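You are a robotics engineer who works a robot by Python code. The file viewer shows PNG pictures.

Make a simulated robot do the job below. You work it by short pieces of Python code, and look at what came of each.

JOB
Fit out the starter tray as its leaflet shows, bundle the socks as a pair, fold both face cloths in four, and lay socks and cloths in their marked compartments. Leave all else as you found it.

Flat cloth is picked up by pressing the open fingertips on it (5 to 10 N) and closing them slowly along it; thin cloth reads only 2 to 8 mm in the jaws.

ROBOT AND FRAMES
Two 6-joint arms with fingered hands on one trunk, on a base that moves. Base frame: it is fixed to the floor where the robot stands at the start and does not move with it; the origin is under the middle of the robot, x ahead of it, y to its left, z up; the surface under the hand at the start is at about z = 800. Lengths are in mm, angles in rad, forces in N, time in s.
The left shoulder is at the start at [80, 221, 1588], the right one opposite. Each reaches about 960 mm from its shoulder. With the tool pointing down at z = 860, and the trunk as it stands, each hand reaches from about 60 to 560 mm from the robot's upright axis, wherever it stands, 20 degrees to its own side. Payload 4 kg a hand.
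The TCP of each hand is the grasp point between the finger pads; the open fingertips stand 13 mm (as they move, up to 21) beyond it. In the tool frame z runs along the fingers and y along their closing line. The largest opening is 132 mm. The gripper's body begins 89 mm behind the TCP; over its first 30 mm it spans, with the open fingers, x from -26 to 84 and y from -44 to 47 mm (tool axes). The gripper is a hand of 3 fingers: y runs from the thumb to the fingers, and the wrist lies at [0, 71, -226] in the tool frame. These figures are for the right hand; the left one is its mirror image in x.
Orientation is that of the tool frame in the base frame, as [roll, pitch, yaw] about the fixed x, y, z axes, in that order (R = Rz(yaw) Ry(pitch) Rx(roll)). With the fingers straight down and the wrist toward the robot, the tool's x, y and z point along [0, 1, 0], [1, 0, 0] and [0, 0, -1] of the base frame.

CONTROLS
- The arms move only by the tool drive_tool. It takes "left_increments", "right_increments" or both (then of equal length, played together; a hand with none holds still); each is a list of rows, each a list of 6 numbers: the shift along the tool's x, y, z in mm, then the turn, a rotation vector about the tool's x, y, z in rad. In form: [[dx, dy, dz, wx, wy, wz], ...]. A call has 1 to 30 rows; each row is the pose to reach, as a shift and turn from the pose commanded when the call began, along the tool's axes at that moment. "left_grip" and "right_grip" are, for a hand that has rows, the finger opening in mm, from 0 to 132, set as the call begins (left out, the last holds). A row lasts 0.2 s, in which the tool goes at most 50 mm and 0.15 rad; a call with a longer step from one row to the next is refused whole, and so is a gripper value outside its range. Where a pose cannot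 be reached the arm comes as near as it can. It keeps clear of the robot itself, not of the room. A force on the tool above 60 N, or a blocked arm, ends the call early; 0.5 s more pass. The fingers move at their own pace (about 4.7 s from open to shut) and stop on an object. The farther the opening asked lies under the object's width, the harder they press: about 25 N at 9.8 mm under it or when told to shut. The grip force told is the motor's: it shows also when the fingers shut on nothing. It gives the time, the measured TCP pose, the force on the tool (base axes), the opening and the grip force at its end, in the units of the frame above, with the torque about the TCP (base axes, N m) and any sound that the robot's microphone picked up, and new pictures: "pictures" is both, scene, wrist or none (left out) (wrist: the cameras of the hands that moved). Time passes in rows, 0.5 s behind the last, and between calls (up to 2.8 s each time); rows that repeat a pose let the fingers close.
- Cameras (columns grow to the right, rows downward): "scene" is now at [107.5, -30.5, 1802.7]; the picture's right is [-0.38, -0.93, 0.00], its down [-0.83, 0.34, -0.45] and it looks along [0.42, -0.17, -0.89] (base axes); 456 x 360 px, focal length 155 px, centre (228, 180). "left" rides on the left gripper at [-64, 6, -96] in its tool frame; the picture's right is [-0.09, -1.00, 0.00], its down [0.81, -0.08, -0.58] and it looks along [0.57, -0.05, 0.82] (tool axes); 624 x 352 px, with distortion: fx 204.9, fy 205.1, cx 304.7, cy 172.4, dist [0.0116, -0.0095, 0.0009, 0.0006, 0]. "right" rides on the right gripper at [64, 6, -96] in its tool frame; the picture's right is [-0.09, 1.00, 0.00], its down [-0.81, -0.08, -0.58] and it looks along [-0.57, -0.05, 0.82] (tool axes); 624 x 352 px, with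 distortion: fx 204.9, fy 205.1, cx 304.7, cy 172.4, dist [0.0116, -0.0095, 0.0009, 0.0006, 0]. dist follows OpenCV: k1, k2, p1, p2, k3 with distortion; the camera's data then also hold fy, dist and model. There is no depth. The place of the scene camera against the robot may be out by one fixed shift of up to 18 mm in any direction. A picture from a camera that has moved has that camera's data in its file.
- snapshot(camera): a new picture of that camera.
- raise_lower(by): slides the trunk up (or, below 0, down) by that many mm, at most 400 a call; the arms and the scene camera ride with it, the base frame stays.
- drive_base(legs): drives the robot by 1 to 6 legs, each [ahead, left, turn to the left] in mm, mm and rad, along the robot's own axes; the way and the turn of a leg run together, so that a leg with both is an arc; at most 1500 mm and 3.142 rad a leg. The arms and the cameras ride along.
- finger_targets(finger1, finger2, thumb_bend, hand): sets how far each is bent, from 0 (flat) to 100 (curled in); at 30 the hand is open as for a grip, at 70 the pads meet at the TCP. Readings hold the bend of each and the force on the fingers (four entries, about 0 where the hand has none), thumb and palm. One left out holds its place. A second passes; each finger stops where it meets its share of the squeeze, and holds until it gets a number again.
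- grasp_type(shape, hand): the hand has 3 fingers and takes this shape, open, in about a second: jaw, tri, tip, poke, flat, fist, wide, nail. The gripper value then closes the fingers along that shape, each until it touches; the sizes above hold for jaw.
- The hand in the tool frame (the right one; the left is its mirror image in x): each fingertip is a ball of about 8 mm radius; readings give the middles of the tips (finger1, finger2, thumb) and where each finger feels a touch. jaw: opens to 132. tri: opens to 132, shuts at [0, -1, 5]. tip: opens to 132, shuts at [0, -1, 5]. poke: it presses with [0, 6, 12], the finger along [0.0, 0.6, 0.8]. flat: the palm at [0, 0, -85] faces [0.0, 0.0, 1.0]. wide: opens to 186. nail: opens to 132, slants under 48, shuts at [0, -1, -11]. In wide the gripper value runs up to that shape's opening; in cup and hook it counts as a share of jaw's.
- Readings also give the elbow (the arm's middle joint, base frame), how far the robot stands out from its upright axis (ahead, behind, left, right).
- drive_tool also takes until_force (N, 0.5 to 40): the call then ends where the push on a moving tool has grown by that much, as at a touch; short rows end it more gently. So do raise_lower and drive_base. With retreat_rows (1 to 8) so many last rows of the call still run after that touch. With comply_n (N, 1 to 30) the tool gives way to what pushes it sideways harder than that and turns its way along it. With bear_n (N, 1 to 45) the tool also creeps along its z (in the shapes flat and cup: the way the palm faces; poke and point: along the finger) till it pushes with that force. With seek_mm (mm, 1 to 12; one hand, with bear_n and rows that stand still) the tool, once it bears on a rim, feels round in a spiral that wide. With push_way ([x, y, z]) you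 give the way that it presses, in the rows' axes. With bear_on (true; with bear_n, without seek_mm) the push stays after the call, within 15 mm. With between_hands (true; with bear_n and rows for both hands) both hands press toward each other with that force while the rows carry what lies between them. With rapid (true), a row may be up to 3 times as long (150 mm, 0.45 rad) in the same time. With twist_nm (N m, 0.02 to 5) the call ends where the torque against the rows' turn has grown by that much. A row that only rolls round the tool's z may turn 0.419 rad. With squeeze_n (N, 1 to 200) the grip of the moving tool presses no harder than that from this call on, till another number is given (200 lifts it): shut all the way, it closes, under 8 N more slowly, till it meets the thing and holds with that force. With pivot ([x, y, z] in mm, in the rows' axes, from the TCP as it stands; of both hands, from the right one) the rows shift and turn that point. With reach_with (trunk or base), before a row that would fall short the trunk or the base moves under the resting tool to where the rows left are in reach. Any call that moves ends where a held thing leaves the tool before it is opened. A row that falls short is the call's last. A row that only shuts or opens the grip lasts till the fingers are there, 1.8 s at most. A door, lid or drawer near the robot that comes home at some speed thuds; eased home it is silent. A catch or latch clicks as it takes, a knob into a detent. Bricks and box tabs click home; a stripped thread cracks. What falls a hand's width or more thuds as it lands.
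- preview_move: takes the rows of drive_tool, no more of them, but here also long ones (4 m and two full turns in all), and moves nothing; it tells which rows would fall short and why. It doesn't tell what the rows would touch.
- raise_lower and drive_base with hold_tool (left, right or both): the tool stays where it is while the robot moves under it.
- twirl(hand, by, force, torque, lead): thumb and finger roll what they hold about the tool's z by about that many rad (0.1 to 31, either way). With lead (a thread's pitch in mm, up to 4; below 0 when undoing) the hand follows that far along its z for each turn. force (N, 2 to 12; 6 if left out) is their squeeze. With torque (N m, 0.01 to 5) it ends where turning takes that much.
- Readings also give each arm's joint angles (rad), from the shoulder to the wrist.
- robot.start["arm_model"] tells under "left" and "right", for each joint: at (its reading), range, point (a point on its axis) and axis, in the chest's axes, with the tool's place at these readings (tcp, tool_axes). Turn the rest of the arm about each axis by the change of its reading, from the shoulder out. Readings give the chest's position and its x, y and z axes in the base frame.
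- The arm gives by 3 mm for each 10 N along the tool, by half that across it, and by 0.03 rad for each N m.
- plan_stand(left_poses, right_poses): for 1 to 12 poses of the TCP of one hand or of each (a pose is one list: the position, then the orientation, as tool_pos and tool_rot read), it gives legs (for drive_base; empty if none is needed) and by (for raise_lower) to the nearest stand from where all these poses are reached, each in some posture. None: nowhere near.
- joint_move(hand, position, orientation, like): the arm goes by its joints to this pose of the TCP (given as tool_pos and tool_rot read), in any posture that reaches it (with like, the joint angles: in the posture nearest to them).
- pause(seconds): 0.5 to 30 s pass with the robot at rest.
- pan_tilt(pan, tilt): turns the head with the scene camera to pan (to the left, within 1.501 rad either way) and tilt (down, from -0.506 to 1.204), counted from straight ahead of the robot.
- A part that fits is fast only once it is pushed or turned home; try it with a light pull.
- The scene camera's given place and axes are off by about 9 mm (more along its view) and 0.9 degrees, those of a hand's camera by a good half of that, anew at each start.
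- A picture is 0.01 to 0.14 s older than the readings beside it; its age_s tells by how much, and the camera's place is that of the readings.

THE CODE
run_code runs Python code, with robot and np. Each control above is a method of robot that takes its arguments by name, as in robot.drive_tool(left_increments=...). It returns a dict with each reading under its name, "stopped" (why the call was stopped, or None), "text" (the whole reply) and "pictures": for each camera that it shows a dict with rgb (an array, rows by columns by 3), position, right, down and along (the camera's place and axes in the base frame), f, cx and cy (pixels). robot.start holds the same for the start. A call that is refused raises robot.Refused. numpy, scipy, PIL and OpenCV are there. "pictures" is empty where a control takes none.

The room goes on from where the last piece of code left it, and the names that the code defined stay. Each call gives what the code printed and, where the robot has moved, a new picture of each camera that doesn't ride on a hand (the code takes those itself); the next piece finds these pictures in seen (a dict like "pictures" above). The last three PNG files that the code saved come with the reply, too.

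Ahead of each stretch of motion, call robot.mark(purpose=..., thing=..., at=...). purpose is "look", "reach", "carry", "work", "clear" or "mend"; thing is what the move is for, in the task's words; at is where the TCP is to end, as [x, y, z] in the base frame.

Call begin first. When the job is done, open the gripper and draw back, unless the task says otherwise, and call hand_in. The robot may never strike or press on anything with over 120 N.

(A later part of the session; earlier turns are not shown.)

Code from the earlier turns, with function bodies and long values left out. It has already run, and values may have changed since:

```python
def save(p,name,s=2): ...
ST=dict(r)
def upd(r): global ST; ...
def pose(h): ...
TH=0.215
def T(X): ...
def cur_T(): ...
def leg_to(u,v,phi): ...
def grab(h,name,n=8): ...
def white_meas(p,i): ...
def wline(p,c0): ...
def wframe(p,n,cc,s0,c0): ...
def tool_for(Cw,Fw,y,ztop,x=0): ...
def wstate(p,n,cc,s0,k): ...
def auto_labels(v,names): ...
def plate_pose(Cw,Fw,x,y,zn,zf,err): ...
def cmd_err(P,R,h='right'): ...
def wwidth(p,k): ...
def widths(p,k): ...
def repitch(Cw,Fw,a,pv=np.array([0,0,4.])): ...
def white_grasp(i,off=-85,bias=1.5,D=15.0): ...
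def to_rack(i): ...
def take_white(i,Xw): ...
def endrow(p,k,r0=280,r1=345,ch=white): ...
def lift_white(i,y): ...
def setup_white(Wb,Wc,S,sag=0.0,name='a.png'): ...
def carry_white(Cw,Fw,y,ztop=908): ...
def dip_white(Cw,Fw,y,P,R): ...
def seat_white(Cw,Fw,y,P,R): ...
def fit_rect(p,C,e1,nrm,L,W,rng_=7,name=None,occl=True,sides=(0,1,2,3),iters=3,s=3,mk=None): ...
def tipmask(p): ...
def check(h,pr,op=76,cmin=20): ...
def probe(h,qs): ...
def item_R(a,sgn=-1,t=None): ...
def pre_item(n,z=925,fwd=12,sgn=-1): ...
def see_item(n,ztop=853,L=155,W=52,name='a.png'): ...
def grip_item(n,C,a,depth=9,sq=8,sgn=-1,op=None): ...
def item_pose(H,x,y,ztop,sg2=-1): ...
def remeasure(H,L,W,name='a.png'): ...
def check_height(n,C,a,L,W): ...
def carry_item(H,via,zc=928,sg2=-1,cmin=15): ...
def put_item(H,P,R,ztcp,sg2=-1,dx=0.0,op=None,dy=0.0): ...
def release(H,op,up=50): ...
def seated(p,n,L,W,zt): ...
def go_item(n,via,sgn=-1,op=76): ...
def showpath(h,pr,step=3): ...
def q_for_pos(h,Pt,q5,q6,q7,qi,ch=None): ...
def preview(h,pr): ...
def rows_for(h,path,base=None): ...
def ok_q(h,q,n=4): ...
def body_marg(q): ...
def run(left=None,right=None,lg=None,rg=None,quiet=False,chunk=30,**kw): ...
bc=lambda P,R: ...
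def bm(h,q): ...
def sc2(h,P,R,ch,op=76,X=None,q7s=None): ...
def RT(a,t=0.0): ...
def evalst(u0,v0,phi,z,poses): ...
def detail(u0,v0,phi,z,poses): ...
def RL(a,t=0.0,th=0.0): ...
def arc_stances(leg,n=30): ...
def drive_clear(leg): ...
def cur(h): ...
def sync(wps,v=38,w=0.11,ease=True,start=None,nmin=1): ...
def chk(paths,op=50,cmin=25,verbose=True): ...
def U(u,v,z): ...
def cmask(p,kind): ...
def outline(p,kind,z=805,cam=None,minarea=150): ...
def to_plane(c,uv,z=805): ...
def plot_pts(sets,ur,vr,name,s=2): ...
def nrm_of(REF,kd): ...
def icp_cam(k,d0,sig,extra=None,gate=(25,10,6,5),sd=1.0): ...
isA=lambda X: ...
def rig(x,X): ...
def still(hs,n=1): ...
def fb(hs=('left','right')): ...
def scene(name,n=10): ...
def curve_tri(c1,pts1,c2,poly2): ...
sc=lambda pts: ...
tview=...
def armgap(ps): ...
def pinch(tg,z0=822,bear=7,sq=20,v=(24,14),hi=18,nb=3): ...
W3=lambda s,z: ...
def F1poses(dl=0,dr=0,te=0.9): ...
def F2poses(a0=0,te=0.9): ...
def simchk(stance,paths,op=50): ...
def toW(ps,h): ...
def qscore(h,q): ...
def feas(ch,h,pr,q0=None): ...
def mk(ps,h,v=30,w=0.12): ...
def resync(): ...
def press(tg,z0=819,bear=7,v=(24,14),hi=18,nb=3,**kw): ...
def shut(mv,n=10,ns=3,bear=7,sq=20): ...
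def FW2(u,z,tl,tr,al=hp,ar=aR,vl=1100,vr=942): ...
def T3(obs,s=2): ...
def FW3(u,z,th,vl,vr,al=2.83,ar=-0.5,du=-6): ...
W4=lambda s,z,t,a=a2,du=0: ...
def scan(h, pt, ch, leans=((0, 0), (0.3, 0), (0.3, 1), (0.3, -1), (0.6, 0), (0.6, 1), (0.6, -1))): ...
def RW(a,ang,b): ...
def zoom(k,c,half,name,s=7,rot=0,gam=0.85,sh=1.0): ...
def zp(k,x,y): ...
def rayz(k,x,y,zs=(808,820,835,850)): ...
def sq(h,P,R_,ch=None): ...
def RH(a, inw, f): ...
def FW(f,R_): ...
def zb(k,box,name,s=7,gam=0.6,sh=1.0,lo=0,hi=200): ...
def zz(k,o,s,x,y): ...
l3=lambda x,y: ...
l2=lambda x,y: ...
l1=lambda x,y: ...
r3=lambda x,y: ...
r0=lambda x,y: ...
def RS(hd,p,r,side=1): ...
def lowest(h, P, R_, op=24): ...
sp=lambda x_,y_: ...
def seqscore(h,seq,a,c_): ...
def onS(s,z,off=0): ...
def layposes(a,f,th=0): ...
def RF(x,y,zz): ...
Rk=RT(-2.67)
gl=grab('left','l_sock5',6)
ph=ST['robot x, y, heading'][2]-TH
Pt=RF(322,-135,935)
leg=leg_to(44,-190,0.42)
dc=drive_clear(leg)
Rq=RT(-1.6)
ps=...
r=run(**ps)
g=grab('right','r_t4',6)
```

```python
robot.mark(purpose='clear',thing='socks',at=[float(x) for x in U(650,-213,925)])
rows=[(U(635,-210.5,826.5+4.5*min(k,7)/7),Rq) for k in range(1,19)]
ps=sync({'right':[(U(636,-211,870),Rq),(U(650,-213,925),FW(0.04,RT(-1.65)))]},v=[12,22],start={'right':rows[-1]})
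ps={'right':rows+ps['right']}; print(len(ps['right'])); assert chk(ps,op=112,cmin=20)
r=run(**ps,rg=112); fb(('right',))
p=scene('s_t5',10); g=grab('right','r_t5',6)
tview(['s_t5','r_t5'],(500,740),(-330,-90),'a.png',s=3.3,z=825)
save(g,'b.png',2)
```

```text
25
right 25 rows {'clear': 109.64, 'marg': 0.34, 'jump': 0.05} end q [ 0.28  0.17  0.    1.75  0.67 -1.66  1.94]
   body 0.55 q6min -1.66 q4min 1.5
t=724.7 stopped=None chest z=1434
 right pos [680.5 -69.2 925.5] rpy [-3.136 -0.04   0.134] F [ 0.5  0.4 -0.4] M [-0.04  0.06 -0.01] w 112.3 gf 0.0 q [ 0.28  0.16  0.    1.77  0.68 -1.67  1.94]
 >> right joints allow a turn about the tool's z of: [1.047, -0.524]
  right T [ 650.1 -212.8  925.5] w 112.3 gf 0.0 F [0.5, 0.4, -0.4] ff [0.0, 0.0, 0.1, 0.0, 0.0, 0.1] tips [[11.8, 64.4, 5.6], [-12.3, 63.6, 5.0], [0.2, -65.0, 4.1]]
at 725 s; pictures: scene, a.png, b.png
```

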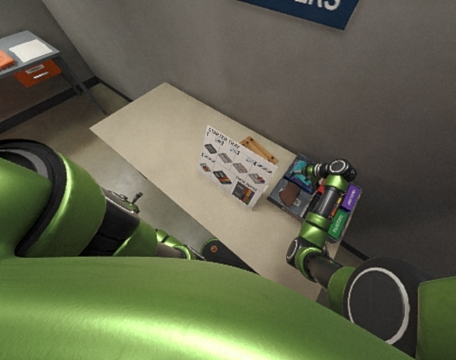

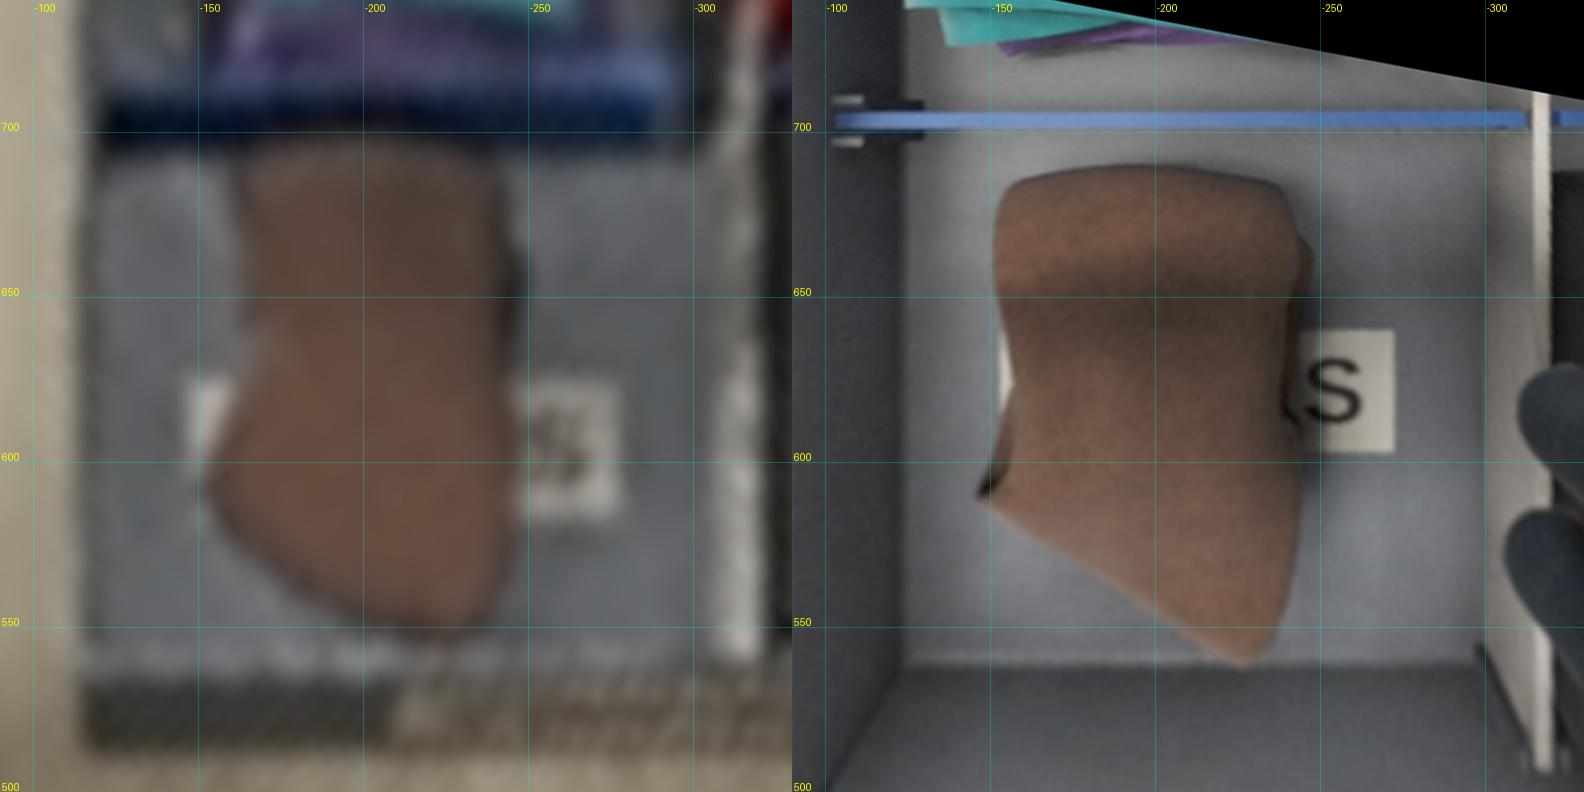

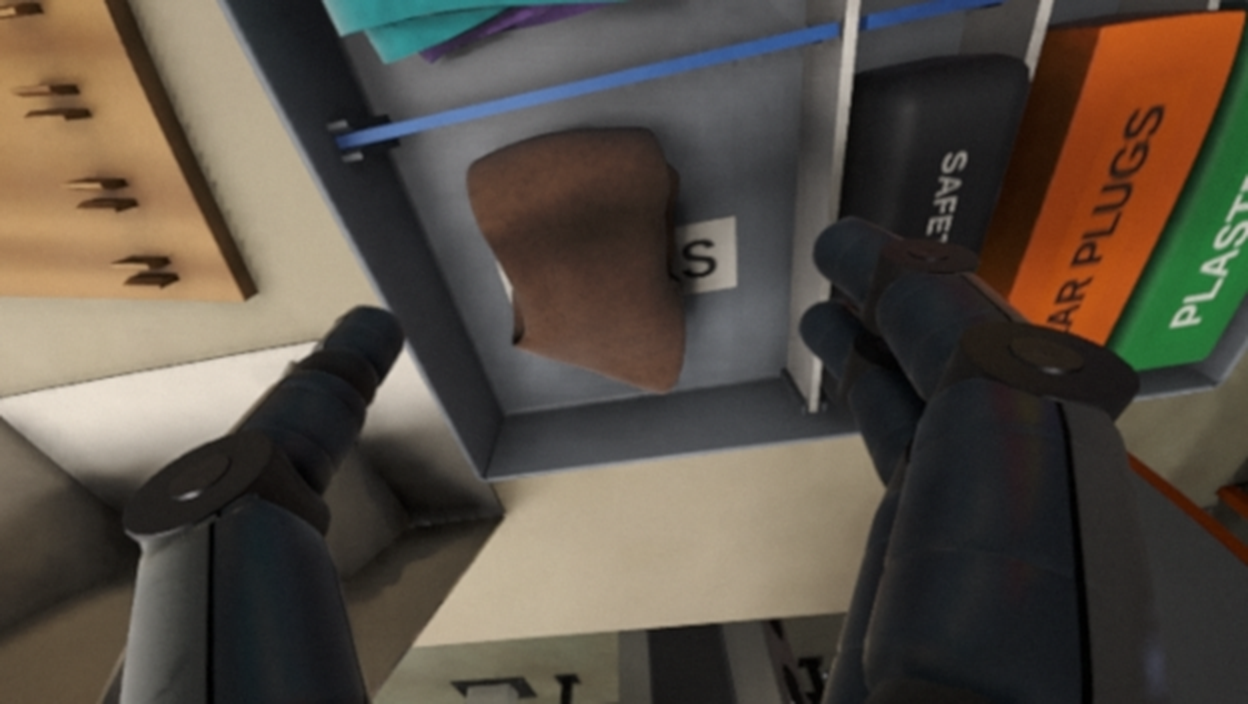

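```python
robot.mark(purpose='clear',thing='socks',at=[float(x) for x in U(345,-215,945)])
ps=sync({'right':[(U(520,-222,945),RT(-1.75)),(U(345,-215,945),RT(-1.85))]},v=38)
assert chk(ps,op=112,cmin=25)
r=run(**ps); fb(('right',))
p=scene('s_fin',14)
tview(['s_fin'],(480,930),(-560,-60),'a.png',s=2.6,z=840)
save(p,'b.png',3)
print(ST['left_grip_width'],ST['right_grip_width'])
```

```text
right 10 rows {'clear': 59.9, 'marg': 0.06, 'jump': 0.12} end q [-0.07 -0.67  0.    2.51  0.49 -1.34  2.35]
   body 0.16 q6min -1.71 q4min 1.81
t=727.9 stopped=None chest z=1434
 right pos [ 383.4 -136.7  944.9] rpy [-3.138  0.002 -0.059] F [ 0.5  0.  -0.8] M [0.02 0.08 0.01] w 112.3 gf 0.0 q [-0.07 -0.68  0.    2.52  0.5  -1.34  2.34]
 >> right joints allow a turn about the tool's z of: [0.349, -0.873]
  right T [ 345.4 -215.4  944.9] w 112.3 gf 0.0 F [0.5, 0.0, -0.8] ff [0.1, 0.0, 0.1, 0.1, 0.0, 0.0] tips [[11.8, 64.4, 5.6], [-12.3, 63.6, 5.0], [0.2, -65.0, 4.1]]
30.0 112.3
at 728 s; pictures: scene, a.png, b.png
```

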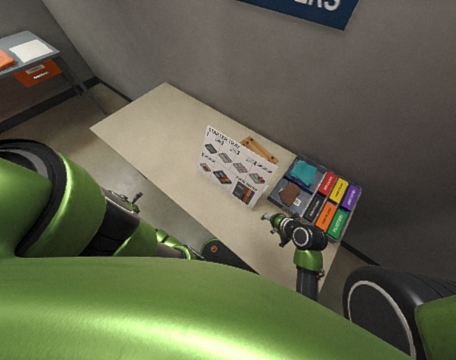

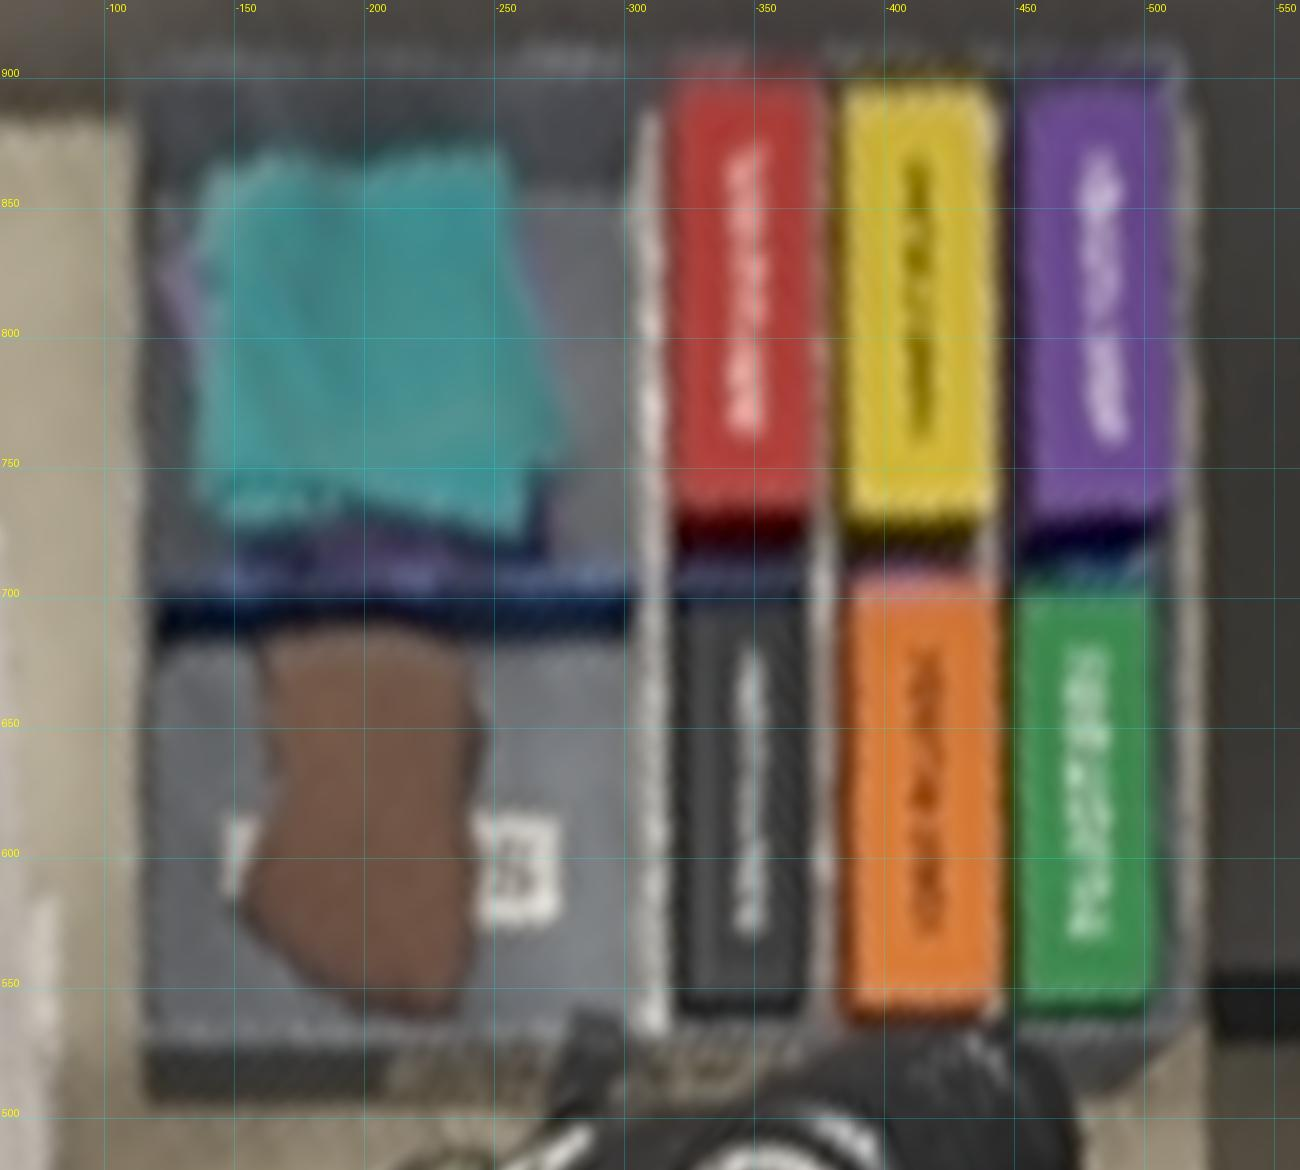

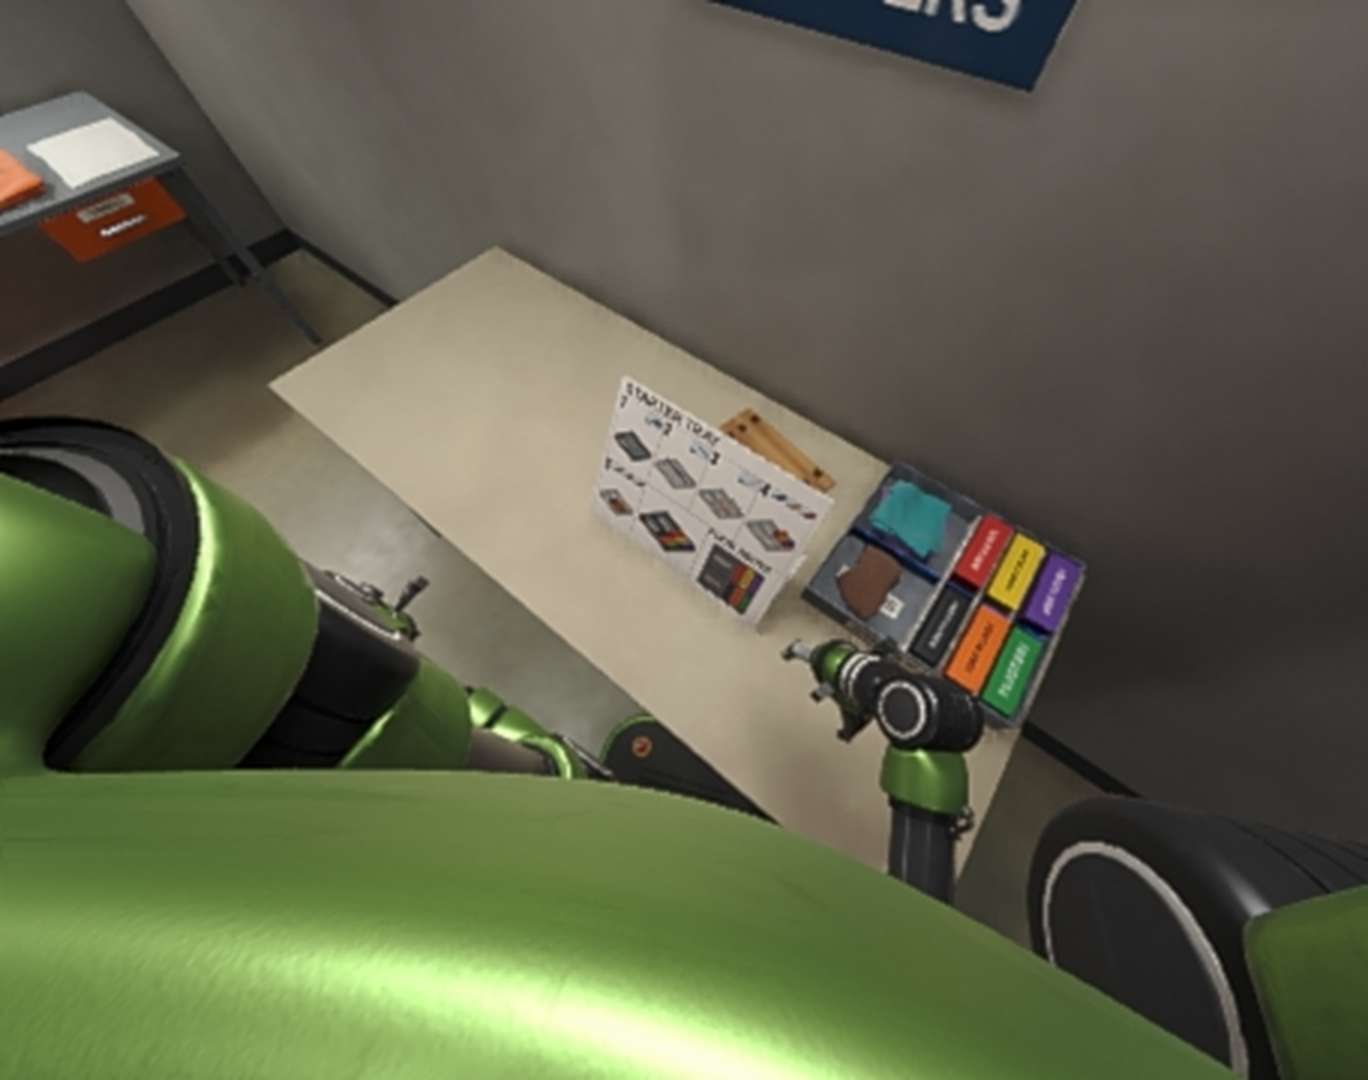

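Request:
hand_in()

```text
Handed in.
```

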